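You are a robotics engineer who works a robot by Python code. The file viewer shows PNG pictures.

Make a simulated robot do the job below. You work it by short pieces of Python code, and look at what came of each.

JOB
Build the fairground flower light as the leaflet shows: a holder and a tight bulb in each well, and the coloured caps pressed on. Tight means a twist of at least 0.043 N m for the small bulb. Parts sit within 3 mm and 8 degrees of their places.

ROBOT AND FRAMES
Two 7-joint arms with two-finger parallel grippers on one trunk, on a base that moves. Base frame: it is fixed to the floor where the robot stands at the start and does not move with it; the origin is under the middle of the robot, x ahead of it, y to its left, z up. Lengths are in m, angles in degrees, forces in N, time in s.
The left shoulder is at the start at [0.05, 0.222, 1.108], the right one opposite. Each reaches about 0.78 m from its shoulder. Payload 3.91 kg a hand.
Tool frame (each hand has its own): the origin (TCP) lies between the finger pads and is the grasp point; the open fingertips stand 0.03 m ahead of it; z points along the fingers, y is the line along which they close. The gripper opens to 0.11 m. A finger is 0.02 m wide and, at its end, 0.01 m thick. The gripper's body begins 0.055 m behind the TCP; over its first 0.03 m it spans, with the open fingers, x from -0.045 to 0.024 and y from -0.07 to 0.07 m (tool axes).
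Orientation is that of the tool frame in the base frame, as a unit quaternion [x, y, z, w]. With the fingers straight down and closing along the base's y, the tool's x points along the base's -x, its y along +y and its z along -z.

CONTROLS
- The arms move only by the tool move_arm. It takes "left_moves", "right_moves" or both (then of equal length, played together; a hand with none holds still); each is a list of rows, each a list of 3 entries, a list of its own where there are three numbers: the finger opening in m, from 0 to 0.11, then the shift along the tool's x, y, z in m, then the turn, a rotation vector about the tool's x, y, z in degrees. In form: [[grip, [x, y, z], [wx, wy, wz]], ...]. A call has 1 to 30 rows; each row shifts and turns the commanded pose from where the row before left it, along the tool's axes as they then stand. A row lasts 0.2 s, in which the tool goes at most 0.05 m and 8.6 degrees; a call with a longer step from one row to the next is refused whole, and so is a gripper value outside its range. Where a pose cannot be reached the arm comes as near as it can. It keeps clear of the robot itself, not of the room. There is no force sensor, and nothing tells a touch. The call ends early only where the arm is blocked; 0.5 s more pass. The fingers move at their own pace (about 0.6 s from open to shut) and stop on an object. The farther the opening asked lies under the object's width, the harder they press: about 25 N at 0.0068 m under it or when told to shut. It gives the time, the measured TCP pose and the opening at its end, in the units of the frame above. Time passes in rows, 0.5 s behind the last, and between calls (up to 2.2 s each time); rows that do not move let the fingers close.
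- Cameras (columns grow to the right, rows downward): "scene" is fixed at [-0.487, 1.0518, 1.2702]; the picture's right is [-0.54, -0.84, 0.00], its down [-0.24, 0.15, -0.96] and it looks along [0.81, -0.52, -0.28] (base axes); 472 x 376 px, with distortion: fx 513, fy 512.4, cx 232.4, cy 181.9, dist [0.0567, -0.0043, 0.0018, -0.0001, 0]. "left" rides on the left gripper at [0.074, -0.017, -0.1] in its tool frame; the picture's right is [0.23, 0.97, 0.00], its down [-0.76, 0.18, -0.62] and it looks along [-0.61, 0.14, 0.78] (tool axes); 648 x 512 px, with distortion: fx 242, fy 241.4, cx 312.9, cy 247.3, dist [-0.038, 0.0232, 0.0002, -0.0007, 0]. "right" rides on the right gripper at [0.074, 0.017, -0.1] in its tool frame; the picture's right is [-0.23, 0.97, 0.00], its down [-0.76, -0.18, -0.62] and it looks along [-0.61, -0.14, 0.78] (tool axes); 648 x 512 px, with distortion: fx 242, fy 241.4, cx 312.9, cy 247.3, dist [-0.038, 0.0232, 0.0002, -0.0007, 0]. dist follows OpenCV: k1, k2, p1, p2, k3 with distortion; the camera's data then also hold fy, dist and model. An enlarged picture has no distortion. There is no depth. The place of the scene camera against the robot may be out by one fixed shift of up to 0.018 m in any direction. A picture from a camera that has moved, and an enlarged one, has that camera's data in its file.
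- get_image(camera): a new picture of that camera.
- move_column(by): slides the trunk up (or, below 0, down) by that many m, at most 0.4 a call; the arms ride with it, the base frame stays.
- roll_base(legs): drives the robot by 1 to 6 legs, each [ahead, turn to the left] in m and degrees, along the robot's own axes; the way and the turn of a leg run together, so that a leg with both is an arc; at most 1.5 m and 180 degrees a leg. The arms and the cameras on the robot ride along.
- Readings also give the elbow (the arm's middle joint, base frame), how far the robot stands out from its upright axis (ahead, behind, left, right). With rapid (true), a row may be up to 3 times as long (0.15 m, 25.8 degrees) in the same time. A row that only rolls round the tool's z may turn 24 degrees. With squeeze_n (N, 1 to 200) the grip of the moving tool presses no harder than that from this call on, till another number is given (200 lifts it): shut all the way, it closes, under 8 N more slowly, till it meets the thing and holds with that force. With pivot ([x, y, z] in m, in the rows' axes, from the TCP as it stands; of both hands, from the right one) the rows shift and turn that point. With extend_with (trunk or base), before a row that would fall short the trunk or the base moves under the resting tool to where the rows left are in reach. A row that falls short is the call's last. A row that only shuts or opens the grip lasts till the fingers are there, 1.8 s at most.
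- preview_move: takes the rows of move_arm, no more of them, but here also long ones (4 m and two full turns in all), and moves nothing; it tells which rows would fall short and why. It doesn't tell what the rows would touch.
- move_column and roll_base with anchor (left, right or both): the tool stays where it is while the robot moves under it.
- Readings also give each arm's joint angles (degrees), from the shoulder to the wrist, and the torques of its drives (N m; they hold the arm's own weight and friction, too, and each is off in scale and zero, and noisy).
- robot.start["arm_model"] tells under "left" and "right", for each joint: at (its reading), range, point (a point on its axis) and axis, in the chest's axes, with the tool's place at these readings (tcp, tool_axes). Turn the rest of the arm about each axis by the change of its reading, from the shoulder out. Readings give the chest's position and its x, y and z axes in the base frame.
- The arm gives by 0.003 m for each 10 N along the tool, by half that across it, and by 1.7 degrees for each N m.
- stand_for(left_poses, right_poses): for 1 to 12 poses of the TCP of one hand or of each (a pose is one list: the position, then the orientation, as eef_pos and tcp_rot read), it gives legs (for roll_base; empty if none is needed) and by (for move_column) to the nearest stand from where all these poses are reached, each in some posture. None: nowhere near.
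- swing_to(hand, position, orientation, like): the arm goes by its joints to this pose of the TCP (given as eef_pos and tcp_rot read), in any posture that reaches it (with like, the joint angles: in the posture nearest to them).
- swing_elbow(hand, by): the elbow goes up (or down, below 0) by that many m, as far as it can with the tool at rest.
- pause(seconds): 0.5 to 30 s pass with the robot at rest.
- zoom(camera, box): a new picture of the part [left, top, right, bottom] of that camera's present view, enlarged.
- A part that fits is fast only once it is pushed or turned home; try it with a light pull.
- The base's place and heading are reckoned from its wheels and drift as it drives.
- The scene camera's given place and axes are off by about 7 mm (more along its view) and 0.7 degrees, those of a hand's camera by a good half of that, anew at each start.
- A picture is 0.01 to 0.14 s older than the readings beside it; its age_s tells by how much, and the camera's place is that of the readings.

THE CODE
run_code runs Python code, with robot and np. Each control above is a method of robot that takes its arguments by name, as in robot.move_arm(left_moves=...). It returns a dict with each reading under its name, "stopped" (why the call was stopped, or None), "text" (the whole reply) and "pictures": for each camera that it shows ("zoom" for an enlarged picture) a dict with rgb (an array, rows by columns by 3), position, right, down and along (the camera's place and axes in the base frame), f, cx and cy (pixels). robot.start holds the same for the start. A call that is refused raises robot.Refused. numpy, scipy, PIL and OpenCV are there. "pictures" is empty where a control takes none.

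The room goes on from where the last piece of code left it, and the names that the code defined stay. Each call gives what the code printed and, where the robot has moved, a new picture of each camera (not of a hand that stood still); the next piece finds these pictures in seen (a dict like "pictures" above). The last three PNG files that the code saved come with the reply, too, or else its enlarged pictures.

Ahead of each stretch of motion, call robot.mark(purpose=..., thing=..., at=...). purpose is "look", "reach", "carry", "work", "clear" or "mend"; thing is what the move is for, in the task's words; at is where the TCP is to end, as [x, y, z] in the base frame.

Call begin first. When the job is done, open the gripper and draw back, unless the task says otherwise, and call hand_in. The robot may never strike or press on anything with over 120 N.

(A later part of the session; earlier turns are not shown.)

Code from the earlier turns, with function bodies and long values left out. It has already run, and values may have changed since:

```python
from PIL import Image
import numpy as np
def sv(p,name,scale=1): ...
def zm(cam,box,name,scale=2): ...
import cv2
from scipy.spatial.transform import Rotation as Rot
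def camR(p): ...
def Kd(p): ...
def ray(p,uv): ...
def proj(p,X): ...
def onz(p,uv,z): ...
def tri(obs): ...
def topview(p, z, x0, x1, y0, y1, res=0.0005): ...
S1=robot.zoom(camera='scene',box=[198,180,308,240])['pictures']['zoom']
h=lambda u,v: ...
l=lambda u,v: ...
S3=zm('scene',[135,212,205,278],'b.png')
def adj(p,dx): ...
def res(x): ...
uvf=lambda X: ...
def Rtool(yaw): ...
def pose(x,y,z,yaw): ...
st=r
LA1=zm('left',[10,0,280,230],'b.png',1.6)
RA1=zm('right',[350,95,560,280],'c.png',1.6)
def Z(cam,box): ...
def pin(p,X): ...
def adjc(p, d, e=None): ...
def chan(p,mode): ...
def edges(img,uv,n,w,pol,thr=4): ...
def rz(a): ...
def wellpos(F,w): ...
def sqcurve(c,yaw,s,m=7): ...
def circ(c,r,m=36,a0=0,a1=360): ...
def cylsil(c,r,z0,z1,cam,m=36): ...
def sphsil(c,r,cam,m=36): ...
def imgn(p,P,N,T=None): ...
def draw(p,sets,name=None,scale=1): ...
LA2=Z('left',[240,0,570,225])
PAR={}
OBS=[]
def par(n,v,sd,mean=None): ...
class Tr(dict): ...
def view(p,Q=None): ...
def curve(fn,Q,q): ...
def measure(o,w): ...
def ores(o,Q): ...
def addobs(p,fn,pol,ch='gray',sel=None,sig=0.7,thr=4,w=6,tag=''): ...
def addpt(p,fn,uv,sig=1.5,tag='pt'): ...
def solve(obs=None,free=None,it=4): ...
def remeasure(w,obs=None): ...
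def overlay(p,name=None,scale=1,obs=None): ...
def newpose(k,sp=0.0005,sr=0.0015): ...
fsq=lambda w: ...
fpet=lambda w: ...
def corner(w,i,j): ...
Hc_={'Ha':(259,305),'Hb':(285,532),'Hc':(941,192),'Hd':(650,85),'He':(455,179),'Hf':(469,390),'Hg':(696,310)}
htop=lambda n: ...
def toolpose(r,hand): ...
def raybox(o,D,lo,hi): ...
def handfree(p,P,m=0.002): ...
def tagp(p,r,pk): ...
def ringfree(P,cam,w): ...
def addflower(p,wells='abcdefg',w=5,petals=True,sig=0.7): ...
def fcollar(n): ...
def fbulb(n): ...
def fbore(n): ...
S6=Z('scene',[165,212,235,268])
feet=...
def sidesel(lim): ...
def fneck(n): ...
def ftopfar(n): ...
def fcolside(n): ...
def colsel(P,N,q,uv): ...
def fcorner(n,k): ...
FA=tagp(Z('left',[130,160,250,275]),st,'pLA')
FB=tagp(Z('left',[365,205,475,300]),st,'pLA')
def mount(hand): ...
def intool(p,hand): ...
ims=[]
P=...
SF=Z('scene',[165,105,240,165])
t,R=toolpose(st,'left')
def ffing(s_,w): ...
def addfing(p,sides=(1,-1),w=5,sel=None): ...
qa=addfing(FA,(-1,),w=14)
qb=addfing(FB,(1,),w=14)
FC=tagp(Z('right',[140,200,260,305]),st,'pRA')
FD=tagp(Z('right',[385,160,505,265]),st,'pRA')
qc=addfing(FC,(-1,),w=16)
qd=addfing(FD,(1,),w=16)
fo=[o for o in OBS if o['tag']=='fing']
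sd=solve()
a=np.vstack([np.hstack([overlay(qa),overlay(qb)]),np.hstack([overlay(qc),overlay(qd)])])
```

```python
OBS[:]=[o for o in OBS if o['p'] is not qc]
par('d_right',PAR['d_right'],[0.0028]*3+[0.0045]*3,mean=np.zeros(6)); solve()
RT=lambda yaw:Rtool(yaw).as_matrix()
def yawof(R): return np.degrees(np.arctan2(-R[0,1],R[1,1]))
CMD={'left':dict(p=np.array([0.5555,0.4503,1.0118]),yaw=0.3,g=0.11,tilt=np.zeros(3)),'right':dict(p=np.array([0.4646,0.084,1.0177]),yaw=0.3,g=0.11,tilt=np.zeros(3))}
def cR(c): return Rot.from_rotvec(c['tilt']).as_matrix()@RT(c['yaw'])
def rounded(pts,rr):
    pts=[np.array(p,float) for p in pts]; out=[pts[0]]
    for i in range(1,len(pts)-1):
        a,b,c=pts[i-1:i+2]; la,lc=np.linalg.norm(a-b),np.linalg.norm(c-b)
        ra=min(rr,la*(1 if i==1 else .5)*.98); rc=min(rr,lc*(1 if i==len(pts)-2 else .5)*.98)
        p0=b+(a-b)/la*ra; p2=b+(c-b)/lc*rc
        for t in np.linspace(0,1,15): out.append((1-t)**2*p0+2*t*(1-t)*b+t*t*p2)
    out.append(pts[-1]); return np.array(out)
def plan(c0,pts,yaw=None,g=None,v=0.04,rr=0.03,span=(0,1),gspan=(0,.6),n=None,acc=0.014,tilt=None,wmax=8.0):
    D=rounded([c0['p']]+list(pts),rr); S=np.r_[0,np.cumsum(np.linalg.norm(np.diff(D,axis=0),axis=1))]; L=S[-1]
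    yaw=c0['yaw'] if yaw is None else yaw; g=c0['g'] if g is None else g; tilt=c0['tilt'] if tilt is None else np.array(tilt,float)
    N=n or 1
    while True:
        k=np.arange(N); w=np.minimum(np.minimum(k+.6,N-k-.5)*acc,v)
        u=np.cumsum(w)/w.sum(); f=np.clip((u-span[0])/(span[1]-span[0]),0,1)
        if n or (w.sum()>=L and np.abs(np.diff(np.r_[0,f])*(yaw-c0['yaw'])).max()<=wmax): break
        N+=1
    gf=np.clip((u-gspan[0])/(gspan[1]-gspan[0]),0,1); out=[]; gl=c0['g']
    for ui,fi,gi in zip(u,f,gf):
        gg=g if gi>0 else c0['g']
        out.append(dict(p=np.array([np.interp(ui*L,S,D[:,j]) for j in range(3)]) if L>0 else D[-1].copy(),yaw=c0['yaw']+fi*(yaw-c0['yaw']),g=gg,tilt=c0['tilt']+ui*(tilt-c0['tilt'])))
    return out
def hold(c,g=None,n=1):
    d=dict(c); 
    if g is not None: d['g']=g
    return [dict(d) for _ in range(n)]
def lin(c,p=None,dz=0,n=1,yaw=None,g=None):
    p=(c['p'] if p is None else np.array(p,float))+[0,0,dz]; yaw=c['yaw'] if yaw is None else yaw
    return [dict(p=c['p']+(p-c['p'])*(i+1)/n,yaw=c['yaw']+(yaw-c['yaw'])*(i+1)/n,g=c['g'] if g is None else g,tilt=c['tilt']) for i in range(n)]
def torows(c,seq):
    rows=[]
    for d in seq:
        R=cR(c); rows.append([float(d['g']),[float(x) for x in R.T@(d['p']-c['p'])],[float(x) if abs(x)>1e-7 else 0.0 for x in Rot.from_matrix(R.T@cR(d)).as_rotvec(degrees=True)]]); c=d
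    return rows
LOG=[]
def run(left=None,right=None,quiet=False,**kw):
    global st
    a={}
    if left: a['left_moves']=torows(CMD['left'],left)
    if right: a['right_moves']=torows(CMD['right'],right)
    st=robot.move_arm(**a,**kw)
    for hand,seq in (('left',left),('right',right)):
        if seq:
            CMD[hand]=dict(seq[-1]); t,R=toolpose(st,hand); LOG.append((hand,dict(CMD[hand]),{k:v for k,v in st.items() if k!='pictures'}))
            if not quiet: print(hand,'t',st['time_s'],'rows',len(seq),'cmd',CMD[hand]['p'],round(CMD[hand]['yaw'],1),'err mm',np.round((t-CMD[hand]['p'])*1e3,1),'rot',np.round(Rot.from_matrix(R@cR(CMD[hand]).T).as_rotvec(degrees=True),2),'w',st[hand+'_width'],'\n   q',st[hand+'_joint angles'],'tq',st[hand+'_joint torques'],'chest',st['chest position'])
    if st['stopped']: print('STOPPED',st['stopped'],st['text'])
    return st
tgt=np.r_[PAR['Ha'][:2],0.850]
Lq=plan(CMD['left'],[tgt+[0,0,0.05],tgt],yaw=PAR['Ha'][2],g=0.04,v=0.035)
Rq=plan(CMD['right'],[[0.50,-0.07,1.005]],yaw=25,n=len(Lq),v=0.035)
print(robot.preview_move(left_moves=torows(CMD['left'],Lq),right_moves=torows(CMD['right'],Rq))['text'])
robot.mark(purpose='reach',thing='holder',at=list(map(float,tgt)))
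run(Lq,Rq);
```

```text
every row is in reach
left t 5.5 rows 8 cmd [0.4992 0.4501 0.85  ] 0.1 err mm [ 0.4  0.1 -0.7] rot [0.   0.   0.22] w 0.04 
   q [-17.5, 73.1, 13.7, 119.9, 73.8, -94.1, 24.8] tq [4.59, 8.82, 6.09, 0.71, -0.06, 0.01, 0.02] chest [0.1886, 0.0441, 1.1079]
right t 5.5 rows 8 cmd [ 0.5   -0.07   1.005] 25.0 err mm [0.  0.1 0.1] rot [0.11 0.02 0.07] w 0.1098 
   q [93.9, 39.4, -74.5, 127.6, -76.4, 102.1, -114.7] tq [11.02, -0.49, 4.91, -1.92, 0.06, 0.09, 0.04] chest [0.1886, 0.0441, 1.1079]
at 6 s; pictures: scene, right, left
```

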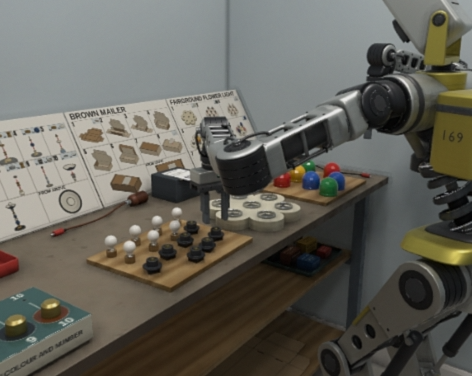

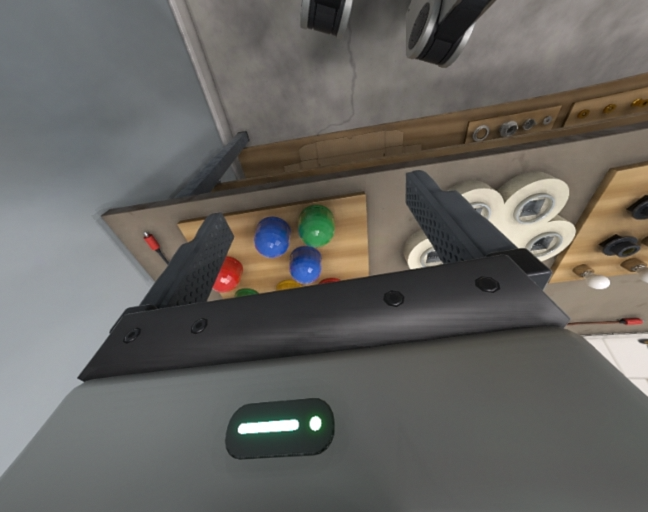

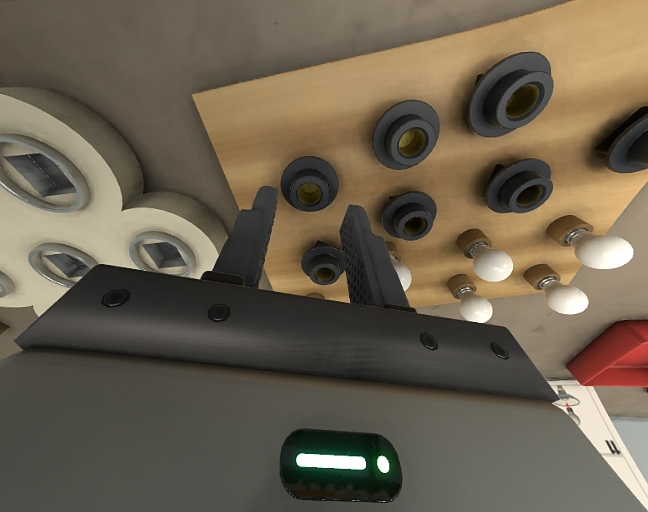

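```python
NP=[0]
def newk():
    NP[0]+=1; return newpose('p%d'%NP[0],0.0007,0.002)
def boxfor(cam,X,half):
    p=dict(seen_cam(cam)); uv=proj(p,X)[0]; W,H=(472,376) if cam=='scene' else (648,512)
    hx,hy=half,half*H/W; u=np.clip(uv[0],hx,W-hx); v=np.clip(uv[1],hy,H-hy); return [u-hx,v-hy,u+hx,v+hy]
def seen_cam(cam):
    p=dict(st['pictures'][cam]) if cam in st.get('pictures',{}) else dict(robot.get_image(camera=cam)['pictures'][cam]); p['cam']=cam; return view(p)
def ZT(cam,box,pk=None): return tagp(Z(cam,box),st,pk)
def toolest(p):
    q=view(p); m=view(intool(p,p['cam'])); R=camR(q)@camR(m).T; return q['position']-R@m['position'],R
def showtool(p):
    t,R=toolest(p); c=CMD[p['cam']]
    print('tool',t,'yaw %.2f'%yawof(R),'minus cmd mm',np.round((t-c['p'])*1e3,2),'rot',np.round(Rot.from_matrix(R@cR(c).T).as_rotvec(degrees=True),2)); return t,R
def footfree(n):
    def f(P,N,q,uv): 
        return np.ones(len(P),bool)
    return f
def addtray(p,hs,bs,w=6):
    for n in hs: addobs(p,fcollar(n),+1,ch='r',w=w,tag='col'+n,sel=lambda P,N,q,uv:handfree(p,P),thr=6)
    for n in bs: addobs(p,fbulb(n),-1,ch='b',w=w,tag='bulb'+n,sel=lambda P,N,q,uv:handfree(p,P),thr=6)
pk=newk(); n0=len(OBS)
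B1=ZT('left',[235,120,455,295],pk); B2=ZT('left',[0,110,240,300],pk); B3=ZT('left',[400,40,648,330],pk)
addtray(B1,['Ha','Hb','He','Hf'],[],w=8); addflower(B2,'abc',w=8); addtray(B3,['Hd','Hg'],['Bf','Bd','Bg','Be'],w=8)
qe=addfing(B1,w=5)
new=OBS[n0:]; solve(new,free={pk}); remeasure(4,new); solve(); remeasure(2.5,new); sd=solve()
for k in ['F','zt','fg','hd','sw','rb','d_left','d_scene','pLA',pk,'Ha']: print(k,PAR[k],sd[k])
showtool(B1)
t,R=toolpose(st,'left'); print(R.T@(B1['position']-t), B1['position']-(CMD['left']['p']+cR(CMD['left'])@mount('left')[0]))
im=overlay(B1,scale=1.2,obs=OBS); im2=overlay(qe,scale=1.2); Image.fromarray(np.hstack([np.maximum(im,0)//2+im2//2,overlay(B2,scale=1.2)])).save('a.png')
SG=Z('scene',[180,190,250,246]); t,R=toolest(B1); w=st['left_width']/2+PAR['fg'][1]
P=np.array([[x,s_*w,z] for s_ in(1,-1) for x in (-.01,.01) for z in np.linspace(0,.03,7)]+[[x,s_*w,.03] for s_ in(1,-1) for x in np.linspace(-.01,.01,5)])
draw(SG,[(pin(view(SG),t+P@R.T),(0,255,0))],'b.png',2);
```

```text
F [ 0.6195  0.2623  0.7908 21.3636  0.0882] [0.0006 0.0004 0.001  0.0744 0.0002]
zt [0.7738] [0.0011]
fg [0.0099 0.0019 0.0301] [0.     0.0001 0.0007]
hd [0.0123 0.0115 0.0138 0.0204 0.0128 0.0274 0.0075] [0.0001 0.0001 0.0001 0.0001 0.     0.0001 0.003 ]
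sw [0.0136] [0.]
rb [0.013] [0.]
d_left [ 0.0003  0.0012  0.0028  0.0058  0.0059 -0.003 ] [0.0002 0.0005 0.0006 0.0013 0.0012 0.0005]
d_scene [ 0.0161  0.0172  0.0039  0.003  -0.0029 -0.0086] [0.0017 0.001  0.0031 0.0005 0.0013 0.0007]
pLA [-0.     -0.0001 -0.0001  0.      0.0002  0.0003] [0.0004 0.0004 0.0004 0.001  0.0012 0.0011]
p1 [ 0.0006  0.0005  0.0006  0.0017  0.0001 -0.0002] [0.0004 0.0004 0.0004 0.001  0.0013 0.0011]
Ha [0.4991 0.45   0.1377] [0.0005 0.0005 1.1117]
tool [0.501  0.4514 0.8487] yaw 0.34 minus cmd mm [ 1.81  1.31 -1.31] rot [-0.01  0.11  0.21]
[ 0.073  -0.0163 -0.0989] [ 0.0015  0.0006 -0.0018]
at 6 s; pictures: a.png, b.png
```

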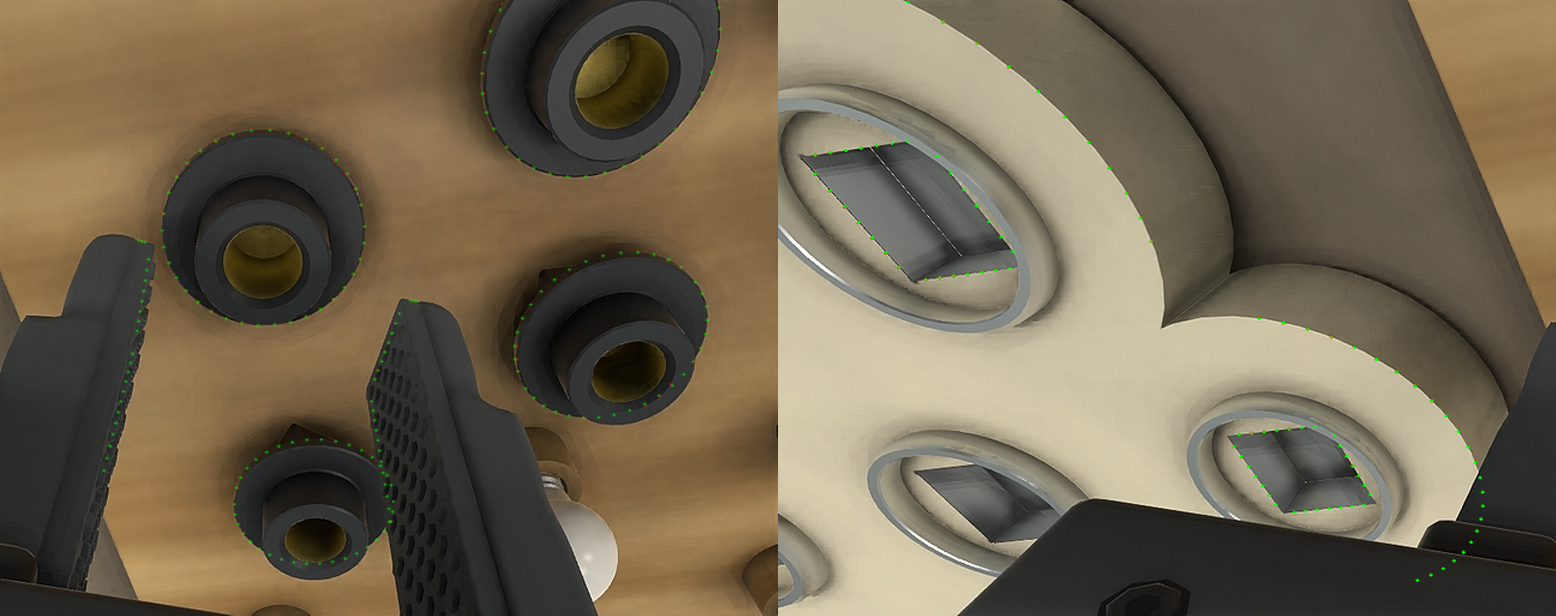

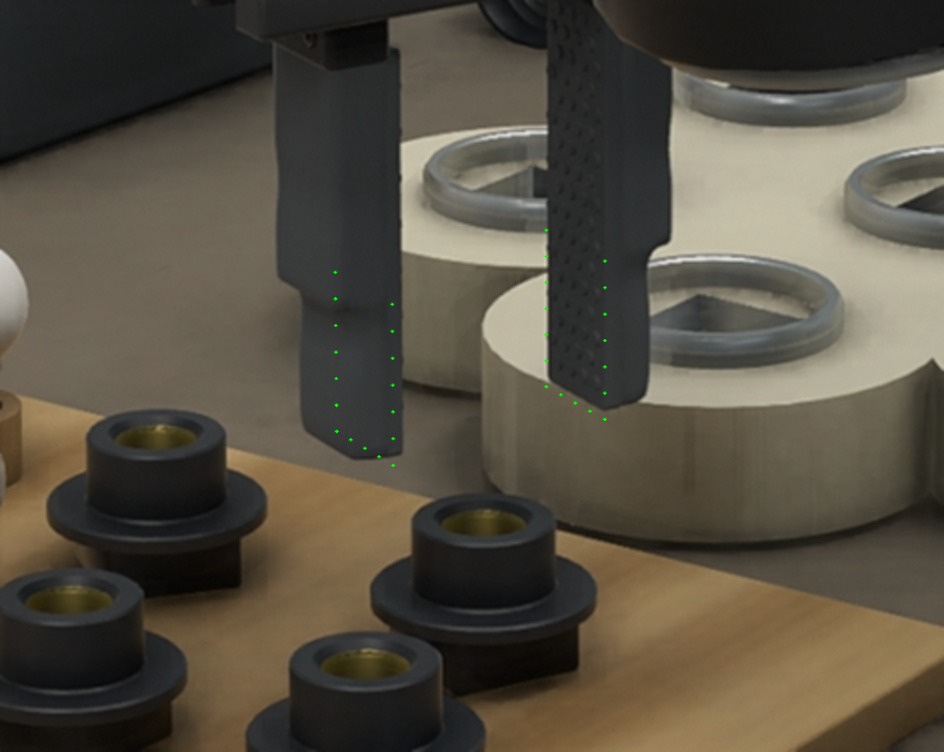

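```python
par('ft',[0.009,0.0005,0.0003],[0.002,0.001,0.0004])  # tip thickness, rounding of outer and inner corners
def toolQ(p,Q):
    q=view(p,Q); m=view(p['it'],Q); R=np.stack([q['right'],q['down'],q['along']],1)@np.stack([m['right'],m['down'],m['along']],1).T
    return q['position']-R@m['position'],R
def fscenefing(hp,s_):
    hp['it']=intool(hp,hp['cam']); t0,R0=toolest(hp); c=(view(SG)['position']-t0)@R0; sx,sy=np.sign(c[0]),np.sign(c[1])
    def f(Q,cam):
        t,R=toolQ(hp,Q); fx,fy,fz=Q['fg']; th,ro,ri=Q['ft']; y0=s_*(hp['width']/2+fy); y1=y0+s_*th
        yn,yf=(y1,y0) if s_==sy else (y0,y1)
        P=[[x,yn,fz] for x in np.linspace(-.006,.006,6)]+[[sx*fx,y,fz] for y in np.linspace(y0+s_*.002,y1-s_*.003,3)]
        N=[[0,0,1]]*9; T=[[1,0,0]]*6+[[0,1,0]]*3
        for (x,y,nx,ny) in ((-sx*fx,yn,-sx,sy),(sx*fx,yf,sx,-sy)):
            r=ro if y==y1 else ri
            for z in np.linspace(.01,.026,5): P.append([x-nx*r,y-ny*r,z]); N.append([nx*.7,ny*.7,0]); T.append([0,0,1])
        return t+np.array(P)@R.T,np.array(N,float)@R.T,np.array(T,float)@R.T
    return f
new=[addobs(SG,fscenefing(B1,s_),+1,w=8,tag='sfing',thr=6,sig=0.6) for s_ in(1,-1)]
new+=[addobs(SF,fscenefing(LA1,s_),+1,w=8,tag='sfing',thr=10,sig=0.8) for s_ in(1,-1)]
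for o in new: o['sig']*=4
solve()
for o in new: o['sig']/=4
remeasure(4,new); solve(it=6); remeasure(2.5); sd=solve()
for k in ['F','zt','fg','ft','hd','sw','rb','d_left','d_scene','pLA',pk,'Ha']: print(k,PAR[k],sd[k])
showtool(B1)
import collections
def report():
    d=collections.defaultdict(list)
    for o in OBS: d[(o['p']['cam'],o['p'].get('pk'),o['tag'][:3])]+=list(ores(o,PAR)*o['sig'])
    for k,v in d.items(): v=np.array(v); print(k,len(v),'med %.2f mad %.2f'%(np.median(v),np.median(np.abs(v))))
report()
Image.fromarray(np.hstack([overlay(SG,scale=1.5),overlay(SF,scale=1.5)])).save('a.png')
```

```text
F [ 0.6205  0.2626  0.7891 21.3699  0.088 ] [0.0005 0.0004 0.0008 0.0731 0.0001]
zt [0.7723] [0.0008]
fg [0.0097 0.0007 0.0298] [0.     0.0001 0.0007]
ft [ 0.0091 -0.0004  0.0001] [0.0002 0.0001 0.0001]
hd [0.0123 0.0114 0.0138 0.0204 0.0128 0.0274 0.0075] [0.0001 0.0001 0.0001 0.     0.     0.0001 0.003 ]
sw [0.0135] [0.]
rb [0.013] [0.]
d_left [ 0.0003  0.001   0.0055  0.0062  0.0055 -0.0032] [0.0002 0.0004 0.0005 0.0012 0.0011 0.0005]
d_scene [ 0.0153  0.0187  0.0095  0.003  -0.0028 -0.0086] [0.0016 0.0009 0.0017 0.0004 0.0013 0.0006]
pLA [-0.     -0.0004 -0.0003 -0.0001  0.0004  0.0004] [0.0004 0.0004 0.0004 0.0008 0.0011 0.0011]
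p1 [ 0.0006 -0.0001  0.0009  0.0023  0.0001 -0.0002] [0.0004 0.0004 0.0004 0.0009 0.0012 0.0011]
Ha [0.5003 0.4498 0.1507] [0.0004 0.0004 1.1105]
tool [0.501  0.4509 0.849 ] yaw 0.34 minus cmd mm [ 1.85  0.8  -1.03] rot [0.02 0.11 0.21]
('left', 'pLA', 'pt') 58 med 0.03 mad 0.69
('right', 'pRA', 'pt') 28 med -0.11 mad 0.43
('scene', None, 'pt') 42 med -0.16 mad 0.26
('left', 'pLA', 'sqa') 28 med -0.00 mad 0.05
('left', 'pLA', 'sqb') 28 med -0.03 mad 0.07
('left', 'pLA', 'sqc') 27 med -0.14 mad 0.14
('left', 'pLA', 'sqd') 26 med 0.05 mad 0.07
('left', 'pLA', 'sqe') 24 med -0.04 mad 0.06
('left', 'pLA', 'sqg') 5 med 0.01 mad 0.07
('left', 'pLA', 'pet') 116 med 0.03 mad 0.10
('right', 'pRA', 'sqa') 25 med 0.00 mad 0.12
('right', 'pRA', 'sqb') 26 med 0.04 mad 0.09
('right', 'pRA', 'sqd') 14 med 0.17 mad 0.17
('right', 'pRA', 'sqe') 26 med 0.11 mad 0.12
('right', 'pRA', 'sqf') 3 med 0.21 mad 0.21
('right', 'pRA', 'pet') 98 med -0.01 mad 0.07
('left', 'pLA', 'col') 232 med -0.18 mad 0.20
('left', 'pLA', 'bul') 252 med 0.09 mad 0.09
('scene', None, 'bul') 355 med -0.04 mad 0.08
('scene', None, 'col') 262 med 0.14 mad 0.18
('scene', None, 'nec') 97 med -0.08 mad 0.16
('scene', None, 'top') 103 med -0.00 mad 0.07
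('scene', None, 'foo') 46 med -0.03 mad 0.45
('left', None, 'fin') 67 med -0.01 mad 0.27
('right', None, 'fin') 23 med 0.06 mad 0.09
('left', 'p1', 'col') 126 med -0.01 mad 0.21
('left', 'p1', 'sqa') 11 med -0.09 mad 0.09
('left', 'p1', 'sqb') 19 med -0.09 mad 0.12
('left', 'p1', 'pet') 19 med -0.02 mad 0.09
('left', 'p1', 'bul') 108 med -0.01 mad 0.07
('scene', None, 'sfi') 67 med -0.02 mad 0.15
at 6 s; pictures: a.png
```

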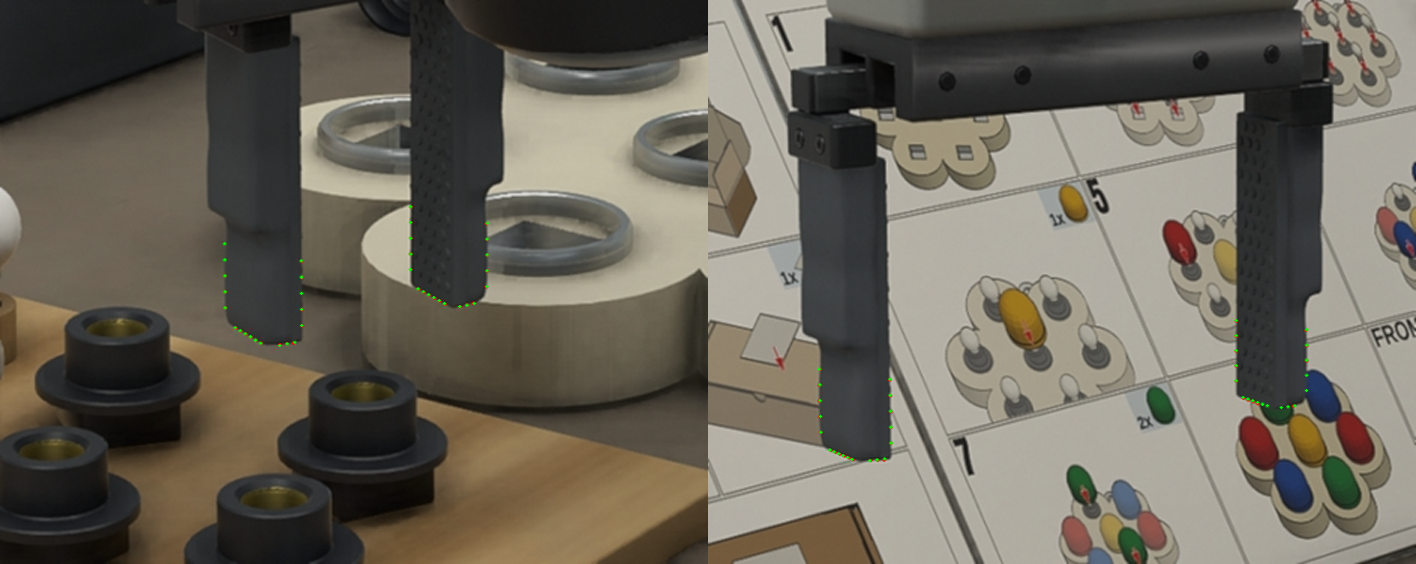

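```python
par('rt',[0.0243,0.0222,0.007],.002)
def fring(w,i): return lambda Q,c:circ(wellpos(Q['F'],w)+[0,0,Q['rt'][2]],Q['rt'][i],36)
def addrings(p,wells,w=4):
    out=[]
    for k in wells:
        out.append(addobs(p,fring(k,0),+1,ch='rb',w=w,tag='rin'+k,sel=lambda P,N,q,uv:handfree(p,P),thr=2,sig=1.0))
        out.append(addobs(p,fring(k,1),-1,ch='rb',w=w,tag='rin'+k,sel=lambda P,N,q,uv:handfree(p,P),thr=2,sig=1.0))
    return [o for o in out if o]
new=addrings(LA1,'abcde')+addrings(RA1,'abe')+addrings(B2,'abc')
solve(new,free={'rt'}); remeasure(3,new); print(solve(new,free={'rt'}),PAR['rt'])
sets=[]
for w in 'abc':
    for d,col in ((0.010,(255,0,0)),(0.012,(0,255,0)),(0.014,(0,0,255))):
        sets.append((pin(view(B2),sqcurve(wellpos(PAR['F'],w)-[0,0,d],PAR['F'][3],0.0135)[0]),col))
a=draw(B2,sets+[(pin(view(B2),o['fn'](PAR,0)[0]),(255,255,0)) for o in new if o['p'] is B2],scale=1.3)
sets=[]
for w in 'abcdefg':
    for d,col in ((0,(255,0,0)),(PAR['rt'][2],(0,255,0))): sets.append((pin(view(S1),circ(wellpos(PAR['F'],w)+[0,0,d],0.025,24)[0]),col))
b=draw(S1,sets,scale=1.77); Image.fromarray(np.hstack([a[:660],b[:660]])).save('a.png')
```

```text
{'rt': array([0., 0., 0.])} [0.0244 0.022  0.0063]
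at 6 s; pictures: a.png
```

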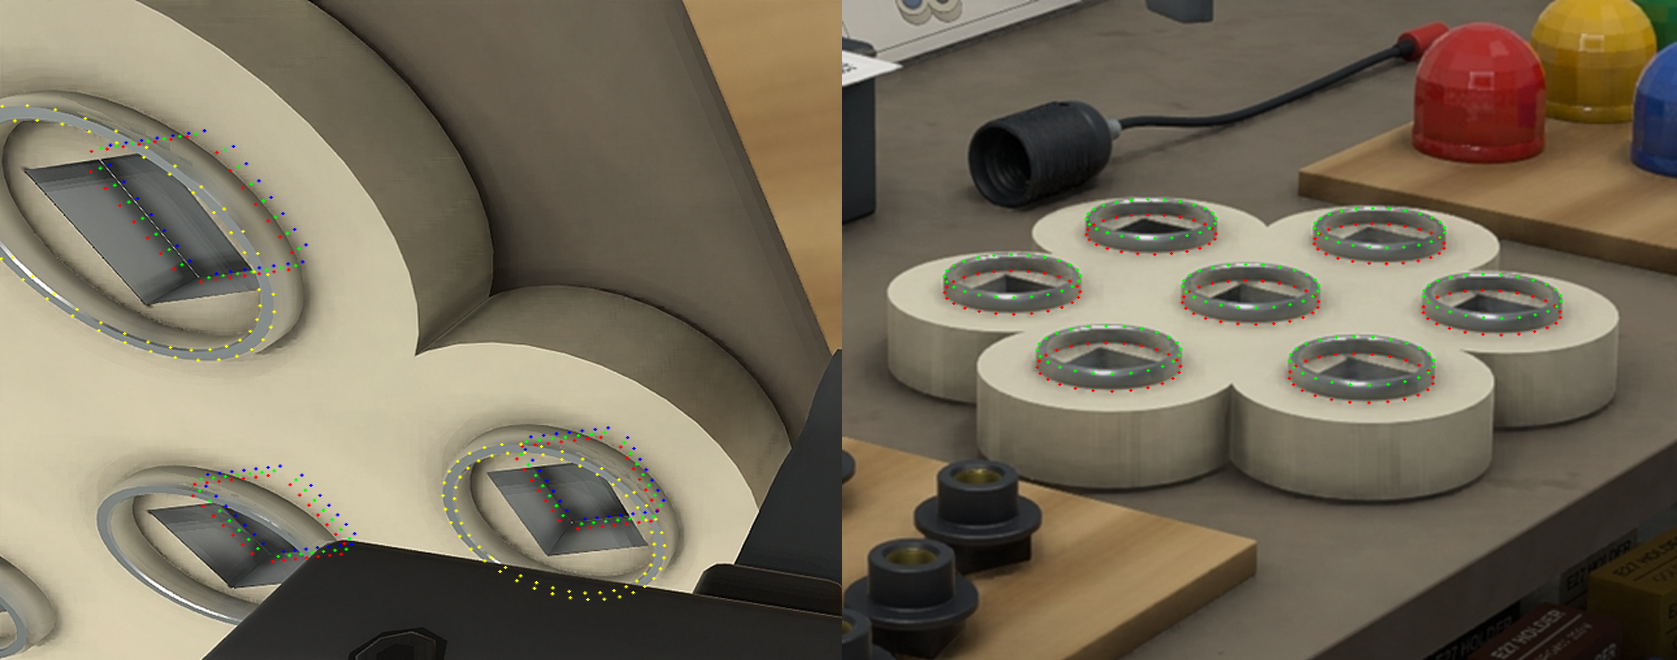

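```python
t,R=toolest(B1); OFF=t-CMD['left']['p']; YOFF=yawof(R)-CMD['left']['yaw']
GD=0.0075
def hgrasp(n): return np.r_[PAR[n][:2],PAR['zt'][0]+PAR['hd'][5]-GD+PAR['fg'][2]]
tgt=hgrasp('Ha')-OFF
robot.mark(purpose='reach',thing='holder',at=list(map(float,tgt)))
q=plan(CMD['left'],[tgt],yaw=PAR['Ha'][2]-YOFF,v=0.012,acc=0.006); q+=hold(q[-1],g=0.017)
run(q)
pk=newk(); n0=len(OBS)
C1=ZT('left',[250,150,400,268],pk); C2=ZT('left',[0,110,240,300],pk); C3=ZT('left',[400,40,648,330],pk)
addflower(C2,'ab',w=8); addtray(C3,['Hd','Hg','He'],['Bf','Bd','Bg','Be'],w=8)
new=OBS[n0:]; solve(new,free={pk}); remeasure(3,new); solve(new,free={pk}); showtool(C1)
SH=Z('scene',[180,200,250,256])
a=draw(C1,[(pin(view(C1),fcollar('Ha')(PAR,view(C1)['position'])[0]),(0,255,0))],scale=1.1); b=draw(SH,[(pin(view(SH),fcollar('Ha')(PAR,view(SH)['position'])[0]),(0,255,0))],scale=1.5)
Image.fromarray(np.hstack([a[:560],b[:560]])).save('a.png')
```

```text
left t 7.4 rows 6 cmd [0.4985 0.449  0.823 ] -0.1 err mm [ 0.2 -0.8 -2. ] rot [ 0.    0.11 -0.06] w 0.0248 
   q [-17.3, 71.8, 8.9, 118.8, 70.4, -90.6, 24.1] tq [4.32, 8.56, 5.55, 0.65, -0.15, 0.06, -0.03] chest [0.1886, 0.044, 1.1079]
tool [0.4995 0.4486 0.8222] yaw -0.17 minus cmd mm [ 0.99 -0.44 -0.82] rot [ 0.04  0.16 -0.11]
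at 7 s; pictures: scene, left, a.png
```

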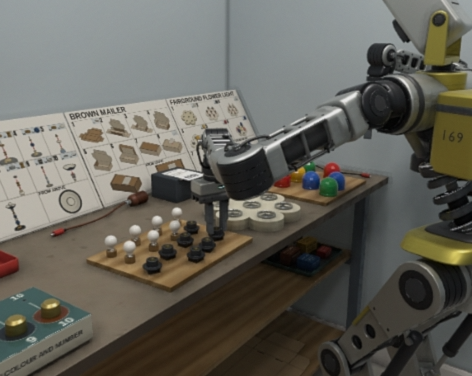

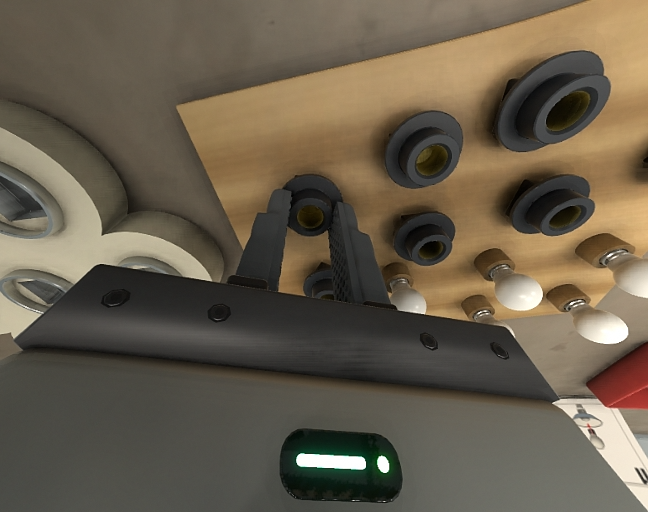

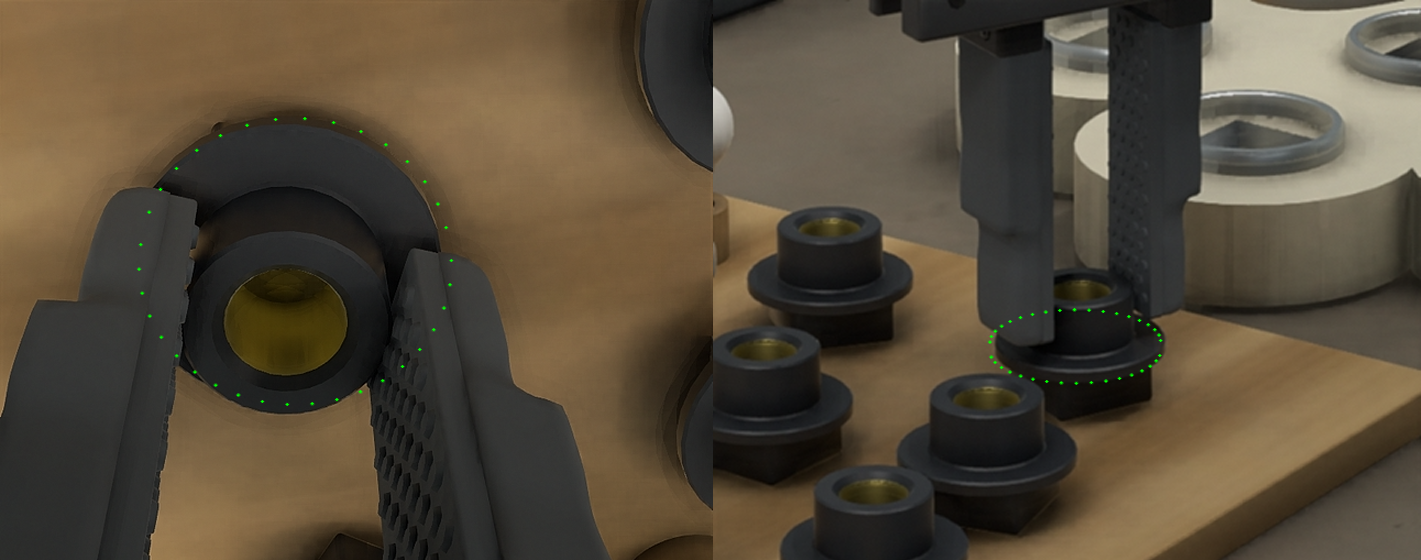

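```python
new=[]
for P_,ns in ((B1,['Ha','He','Hf','Hb']),(LA2,list(Hc_))):
    for n in ns: new.append(addobs(P_,fbore(n),-1,ch='rb',w=5,tag='bor'+n,thr=2))
solve(new,free={'hb'}); remeasure(3,new); solve(new,free={'hb'}); print('hb',PAR['hb'],np.median(np.abs(np.concatenate([ores(o,PAR) for o in new]))))
def inhand_holder(p,guess=None):
    q=intool(p,p['cam']); par('ih',guess if guess is not None else [0,0,PAR['fg'][2]-GD],[.003,.0005,.002]); n0=len(OBS)
    fb=lambda Q,c:circ(Q['ih']+[0,0,Q['hd'][5]-Q['hb'][1]],Q['hb'][0],36)
    def fc(Q,c): return circ(Q['ih']+[0,0,Q['hd'][5]-Q['hd'][1]],Q['hd'][3],20,-40,40)
    a=addobs(q,fb,-1,ch='rb',w=12,tag='ih',thr=2); solve([a],free={'ih'}); remeasure(4,[a]); solve([a],free={'ih'})
    b=addobs(q,fc,+1,ch='r',w=5,tag='ih',thr=3); ob=[o for o in (a,b) if o]
    solve(ob,free={'ih'}); remeasure(3,ob); sd=solve(ob,free={'ih'}); del OBS[n0:]
    print('in hand',PAR['ih']*1e3,sd['ih']*1e3); return PAR['ih'].copy(),q,ob
IH,q_,ob_=inhand_holder(C1)
OFF=np.array([0.0012,0.0002,-0.0009]); FY=PAR['F'][3]
def holder_tcp(w,h_foot):
    # TCP for the held holder's sole h_foot above the flower's top
    return wellpos(PAR['F'],w)+[0,0,h_foot+PAR['hd'][5]]-RT(FY)@IH
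tgt=holder_tcp('f',0.009)-OFF; c=CMD['left']
robot.mark(purpose='carry',thing='holder',at=list(map(float,tgt)))
q=plan(c,[np.r_[c['p'][:2],0.885],np.r_[tgt[:2],0.885],tgt],yaw=FY,v=0.04,rr=0.04,span=(.15,.85),acc=0.01)
run(q)
sv({'rgb':overlay(q_,obs=ob_)},'a.png')
```

```text
hb [0.0075 0.0258] 0.2493786647620092
in hand [-0.8386 -0.0332 21.9953] [0.0749 0.0296 0.1477]
left t 10.6 rows 13 cmd [0.7055 0.2489 0.8484] 21.4 err mm [-0.8 -0.6 -0.3] rot [-0.13  0.09  0.31] w 0.0248 
   q [62.5, 32.9, -59.1, 80.4, 64.7, -99.8, 60.4] tq [12.45, 0.32, 5.94, 1.52, -0.11, 0.11, -0.03] chest [0.1897, 0.0442, 1.107]
at 11 s; pictures: scene, left, a.png
```

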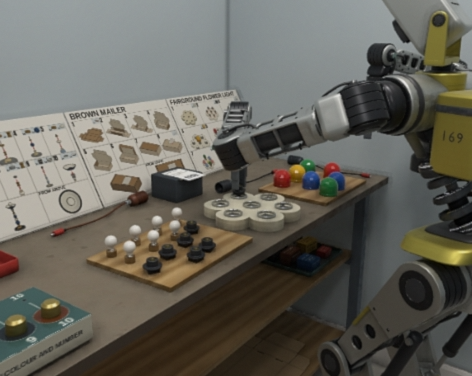

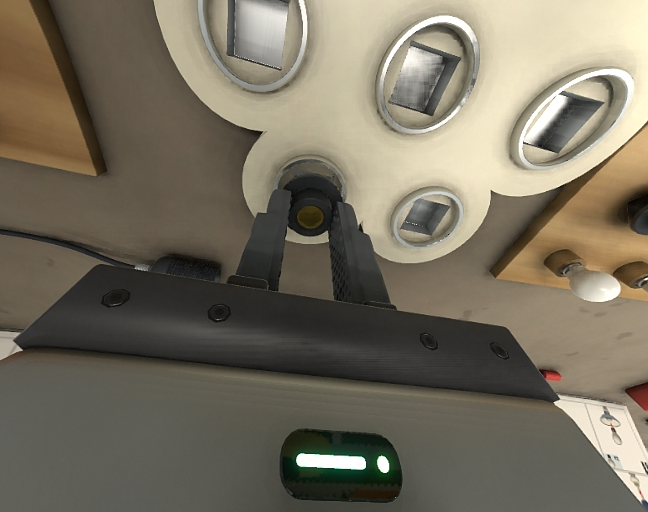

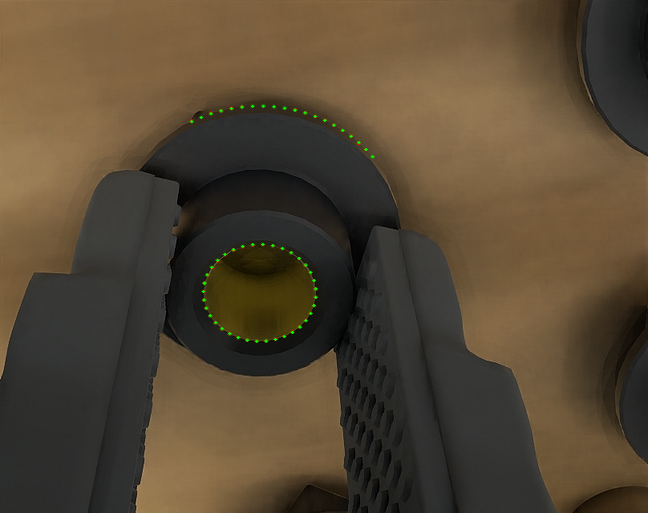

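```python
FILLED=set()
def locate_flower(cam='left',keep=True,w=10,petals=True,boxes=None,rings=True):
    pk=newk(); n0=len(OBS); ps=[]
    for box in (boxes or [[110,0,440,262],[330,20,648,272]]):
        p=ZT(cam,box,pk); ps.append(p)
        addflower(p,[k for k in 'abcdefg' if k not in FILLED],w=w,petals=petals)
    new=OBS[n0:]
    for o in new: o['sig']*=4
    solve(new,free={pk})
    for o in new: o['sig']/=4
    remeasure(5,new); solve(new,free={pk}); remeasure(2.5,new); sd=solve(new,free={pk})
    r=np.concatenate([ores(o,PAR)*o['sig'] for o in new]); print('n',len(r),'mad %.2f'%np.median(np.abs(r)),'pose',PAR[pk]*1e3,'sd',sd[pk][:3]*1e3)
    if not keep: del OBS[n0:]
    return ps,new
FILLED={'f'}
ps,new=locate_flower()
sd=solve(); 
for k in ['F','zt','fg','d_left']: print(k,PAR[k],sd[k])
t,R=showtool(ps[0])
C1=ZT('left',[250,150,400,268],ps[0]['pk']); IH,q_,ob_=inhand_holder(C1,IH)
X=t+R@(IH+[0,0,PAR['hd'][5]]); print('sole - well mm',(X-wellpos(PAR['F'],'f'))*1e3)
def scene_holder(X,yaw,name='b.png'):
    S=Z('scene',boxfor('scene',X+[0,0,.01],30)); q=view(S); s_=PAR['hd'][0]
    P=np.array([X+rz(yaw)@[i*s_,j*s_,z] for i in(1,-1) for j in (1,-1) for z in (0,.003,.006)])
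    return draw(S,[(pin(q,P),(0,255,0)),(pin(q,cylsil(X,PAR['hd'][3],X[2]+PAR['hd'][1],X[2]+PAR['hd'][2],q['position'],24)[0]),(255,0,0))],name,2)
b=scene_holder(X,yawof(R)+0.3,None); a=overlay(ps[0],scale=1.46)
Image.fromarray(np.hstack([a[:748],b[:748]])).save('a.png')
```

```text
n 176 mad 0.21 pose [-0.6498 -1.206  -0.1322  1.3038 -2.9043  1.7226] sd [0.1501 0.1447 0.0999]
F [ 0.6206  0.2628  0.7891 21.3799  0.088 ] [0.0003 0.0003 0.0008 0.0588 0.0001]
zt [0.7724] [0.0007]
fg [0.0097 0.0007 0.0298] [0.     0.0001 0.0007]
d_left [ 0.0003  0.0008  0.0056  0.0051  0.0058 -0.0035] [0.0001 0.0004 0.0005 0.001  0.0009 0.0005]
tool [0.7064 0.2499 0.8474] yaw 21.59 minus cmd mm [ 0.82  1.02 -0.95] rot [-0.13 -0.05  0.22]
in hand [-0.9682 -0.0205 22.0796] [0.084  0.0297 0.1589]
sole - well mm [-0.2855  0.5901  8.9042]
at 11 s; pictures: a.png
```

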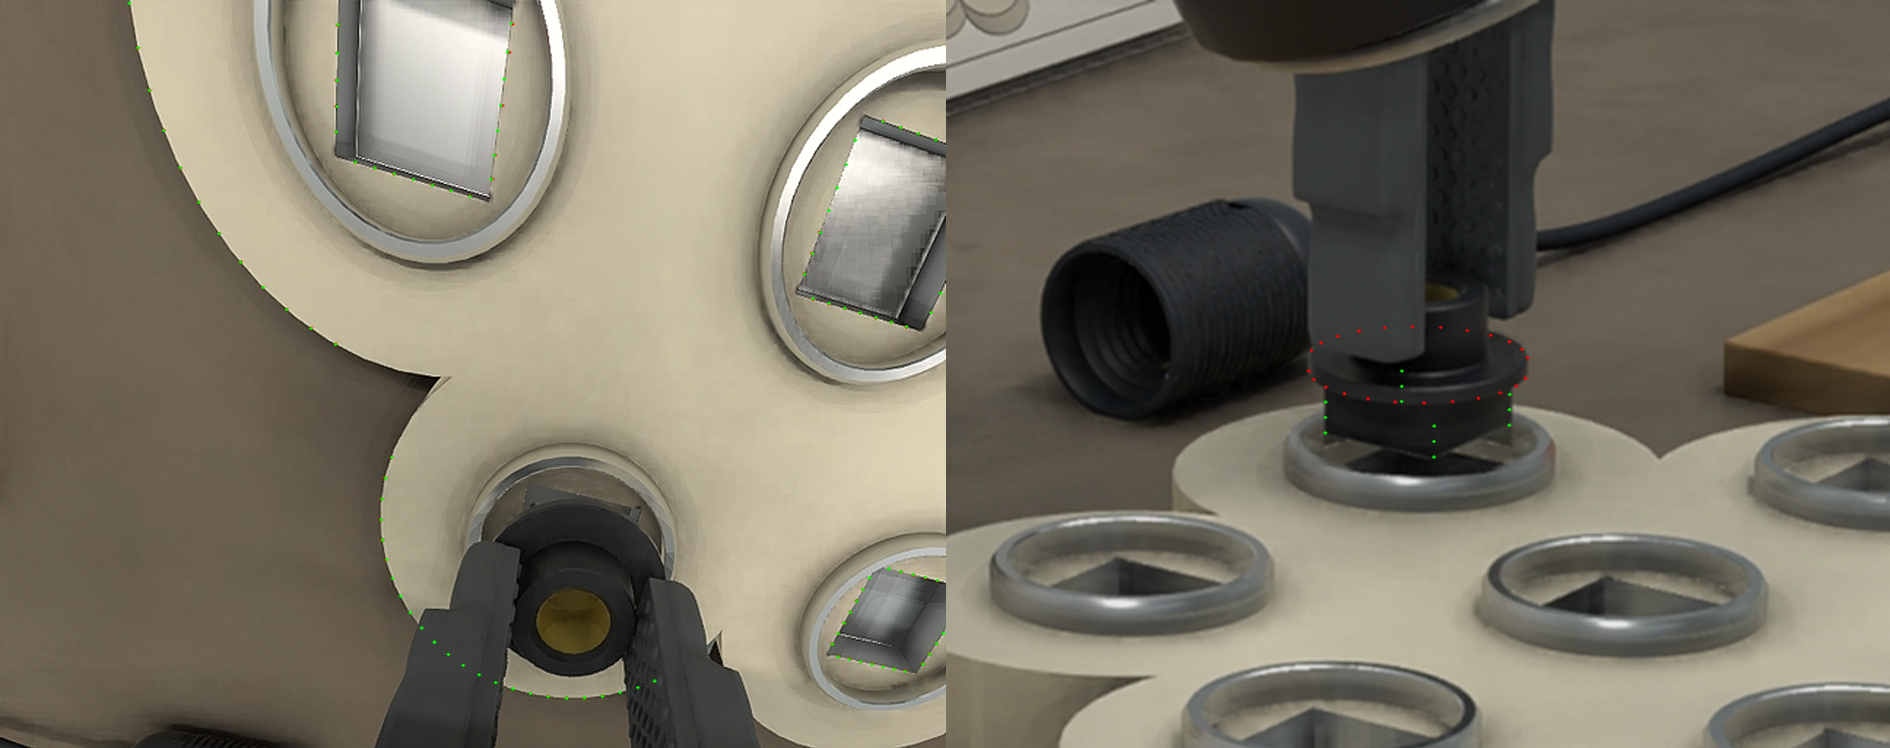

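```python
def holder_state(w,keep=False):
    global IH
    ps,new=locate_flower(keep=keep); t,R=showtool(ps[0])
    C1=ZT('left',[250,150,400,268],ps[0]['pk']); IH,q_,ob_=inhand_holder(C1,IH)
    X=t+R@(IH+[0,0,PAR['hd'][5]]); d=X-wellpos(PAR['F'],w); print('sole - well mm',d*1e3); return d,X,R,C1
d=X-wellpos(PAR['F'],'f'); c=CMD['left']
tgt=c['p']-d+[0,0,-0.006]
robot.mark(purpose='carry',thing='holder',at=list(map(float,tgt)))
q=lin(c,np.r_[tgt[:2],c['p'][2]-0.004],yaw=c['yaw']-0.4); q+=lin(q[-1],tgt,n=3)
run(q)
d,X,R,C1=holder_state('f'); b=scene_holder(X,yawof(R)+0.3,None); Image.fromarray(b[150:600,200:750]).save('a.png')
```

```text
left t 11.8 rows 4 cmd [0.7058 0.2483 0.8335] 21.0 err mm [-0.4 -0.   4. ] rot [-0.2  -0.15  0.23] w 0.0248 
   q [61.6, 32.5, -59.5, 79.8, 63.9, -98.6, 59.7] tq [9.58, 0.55, 4.48, 0.76, -0.22, 0.62, -0.06] chest [0.1887, 0.0431, 1.1078]
n 161 mad 0.19 pose [-0.2166  0.2506 -0.6251  1.5911 -2.0652  0.3554] sd [0.1405 0.124  0.089 ]
tool [0.7064 0.2489 0.8373] yaw 21.18 minus cmd mm [0.56 0.59 3.88] rot [-0.06 -0.21  0.21]
in hand [-0.9603 -0.0049 22.0879] [0.0685 0.0281 0.1392]
sole - well mm [-0.1339 -0.3674 -1.1775]
at 12 s; pictures: scene, left, a.png
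```

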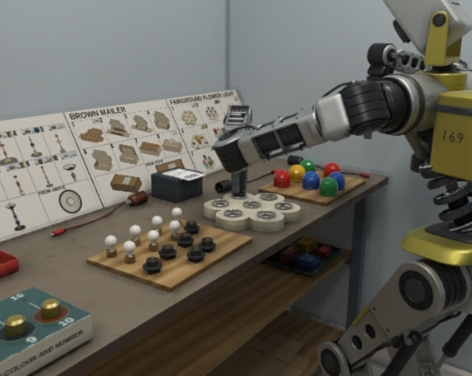

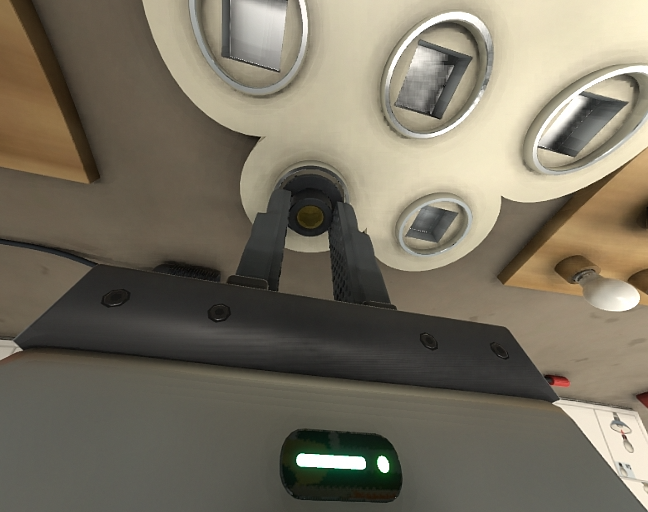

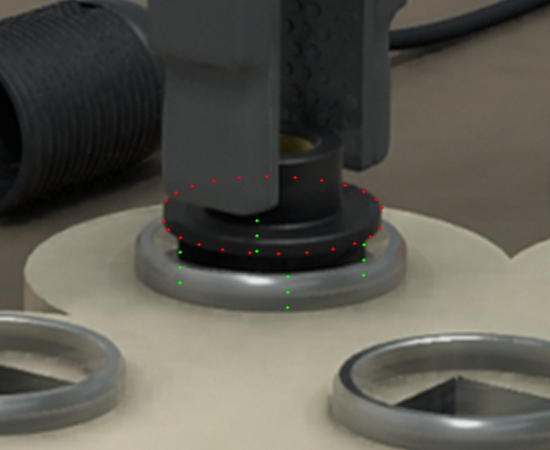

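```python
AM=robot.start['arm_model']
def fk(hand,qd):
    m=AM[hand]; R=np.eye(3); t=np.zeros(3); pts_=[];ax=[]
    for i in range(7):
        a=R@np.array(m['axis'][i]); p=R@np.array(m['point'][i])+t; a/=np.linalg.norm(a); pts_.append(p); ax.append(a)
        Ri=Rot.from_rotvec(a*np.radians(qd[i]-m['at'][i])).as_matrix(); R=Ri@R; t=Ri@(t-p)+p
    return R@np.array(m['tcp'])+t,R@np.array(m['tool_axes']).T,np.array(pts_),np.array(ax)
def force(hand,r0,r1,lever=0.05):
    tcp,R,P,A=fk(hand,r1[hand+'_joint angles']); X=tcp+R[:,2]*lever
    J=np.array([np.cross(a,X-p) for a,p in zip(A,P)]); dt=np.array(r1[hand+'_joint torques'])-np.array(r0[hand+'_joint torques'])
    w=1/np.array([.3,.3,.2,.15,.05,.05,.03]); F=-np.linalg.lstsq(J*w[:,None],dt*w,rcond=None)[0]
    print('force on tool',F,'resid',dt+J@F); return F
force('left',LOG[-2][2],LOG[-1][2])
D1=ZT('left',[265,140,365,220],None); S=Z('scene',boxfor('scene',X+[0,0,.01],16))
a=cv2.resize((255*(D1['rgb']/255.)**0.6).astype(np.uint8),None,fx=1.2,fy=1.2); b=cv2.resize((255*(S['rgb']/255.)**0.6).astype(np.uint8),None,fx=1.64,fy=1.64,interpolation=cv2.INTER_CUBIC)
Image.fromarray(np.hstack([a[:612],b[:612]])).save('a.png')
```

```text
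force on tool [-1.9463  0.8508  7.1643] resid [-0.1386  0.6054  0.0579  0.0694  0.0224  0.0218 -0.0298]
at 12 s; pictures: a.png
```

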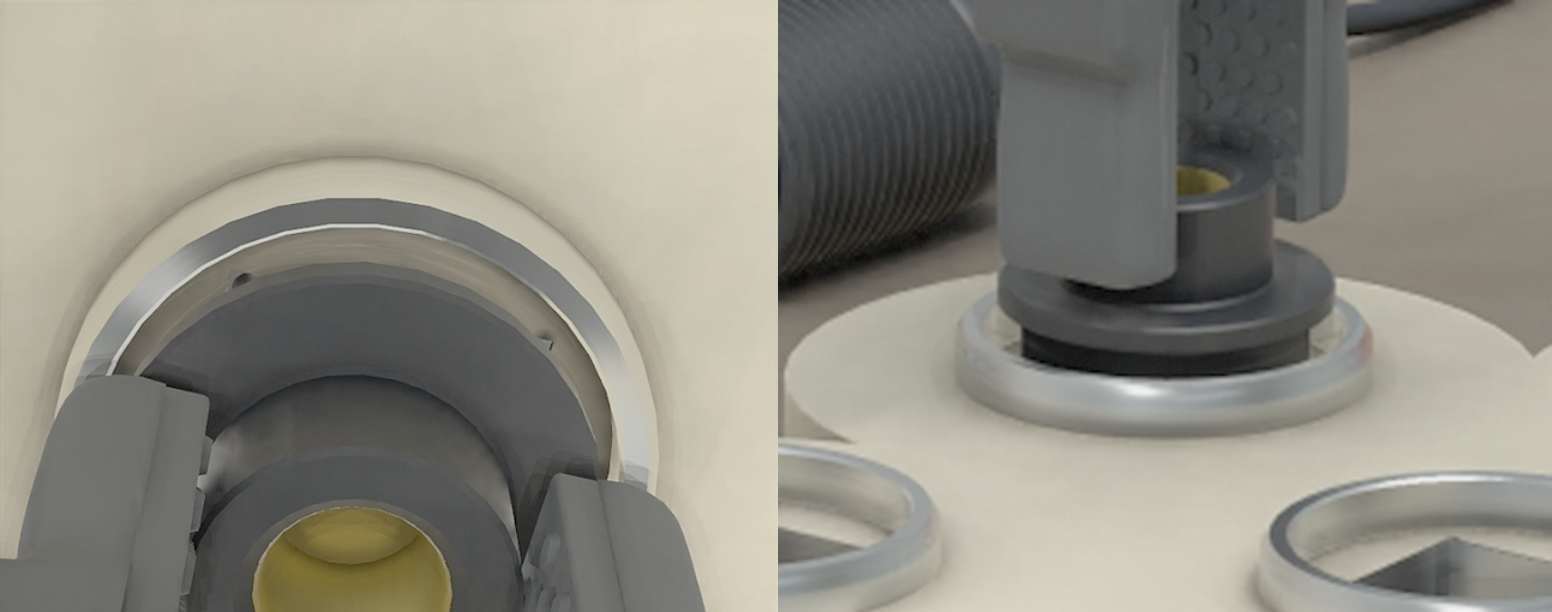

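```python
free_ref=LOG[-2][2]
c=CMD['left']; tgt=c['p']+[0,0.0002,-0.005]
robot.mark(purpose='work',thing='holder',at=list(map(float,tgt)))
run(lin(c,tgt,n=2))
d,X,R,C1=holder_state('f'); force('left',free_ref,st); b=scene_holder(X,yawof(R)+0.3,None); Image.fromarray(b[150:600,200:750]).save('a.png')
```

```text
left t 12.6 rows 2 cmd [0.7058 0.2485 0.8285] 21.0 err mm [-0.2  0.8  0.3] rot [0.07 0.25 0.23] w 0.0248 
   q [60.9, 32.3, -59.8, 79.0, 63.4, -97.8, 59.3] tq [12.22, -0.44, 5.67, 1.37, -0.15, 0.59, -0.07] chest [0.1892, 0.0433, 1.1077]
n 148 mad 0.20 pose [-0.3226 -0.7909 -1.3494 -1.3459 -0.7076 -0.2338] sd [0.1327 0.1125 0.0817]
tool [0.7064 0.2492 0.8281] yaw 21.14 minus cmd mm [ 0.52  0.66 -0.33] rot [0.02 0.12 0.17]
in hand [-1.6535  0.1476 23.1344] [0.0875 0.032  0.1652]
sole - well mm [  0.1317   0.3617 -11.4413]
force on tool [-1.683   1.1181  2.0646] resid [ 0.1826 -0.1715 -0.09   -0.0646  0.0003 -0.0048 -0.0398]
at 13 s; pictures: scene, left, a.png
```

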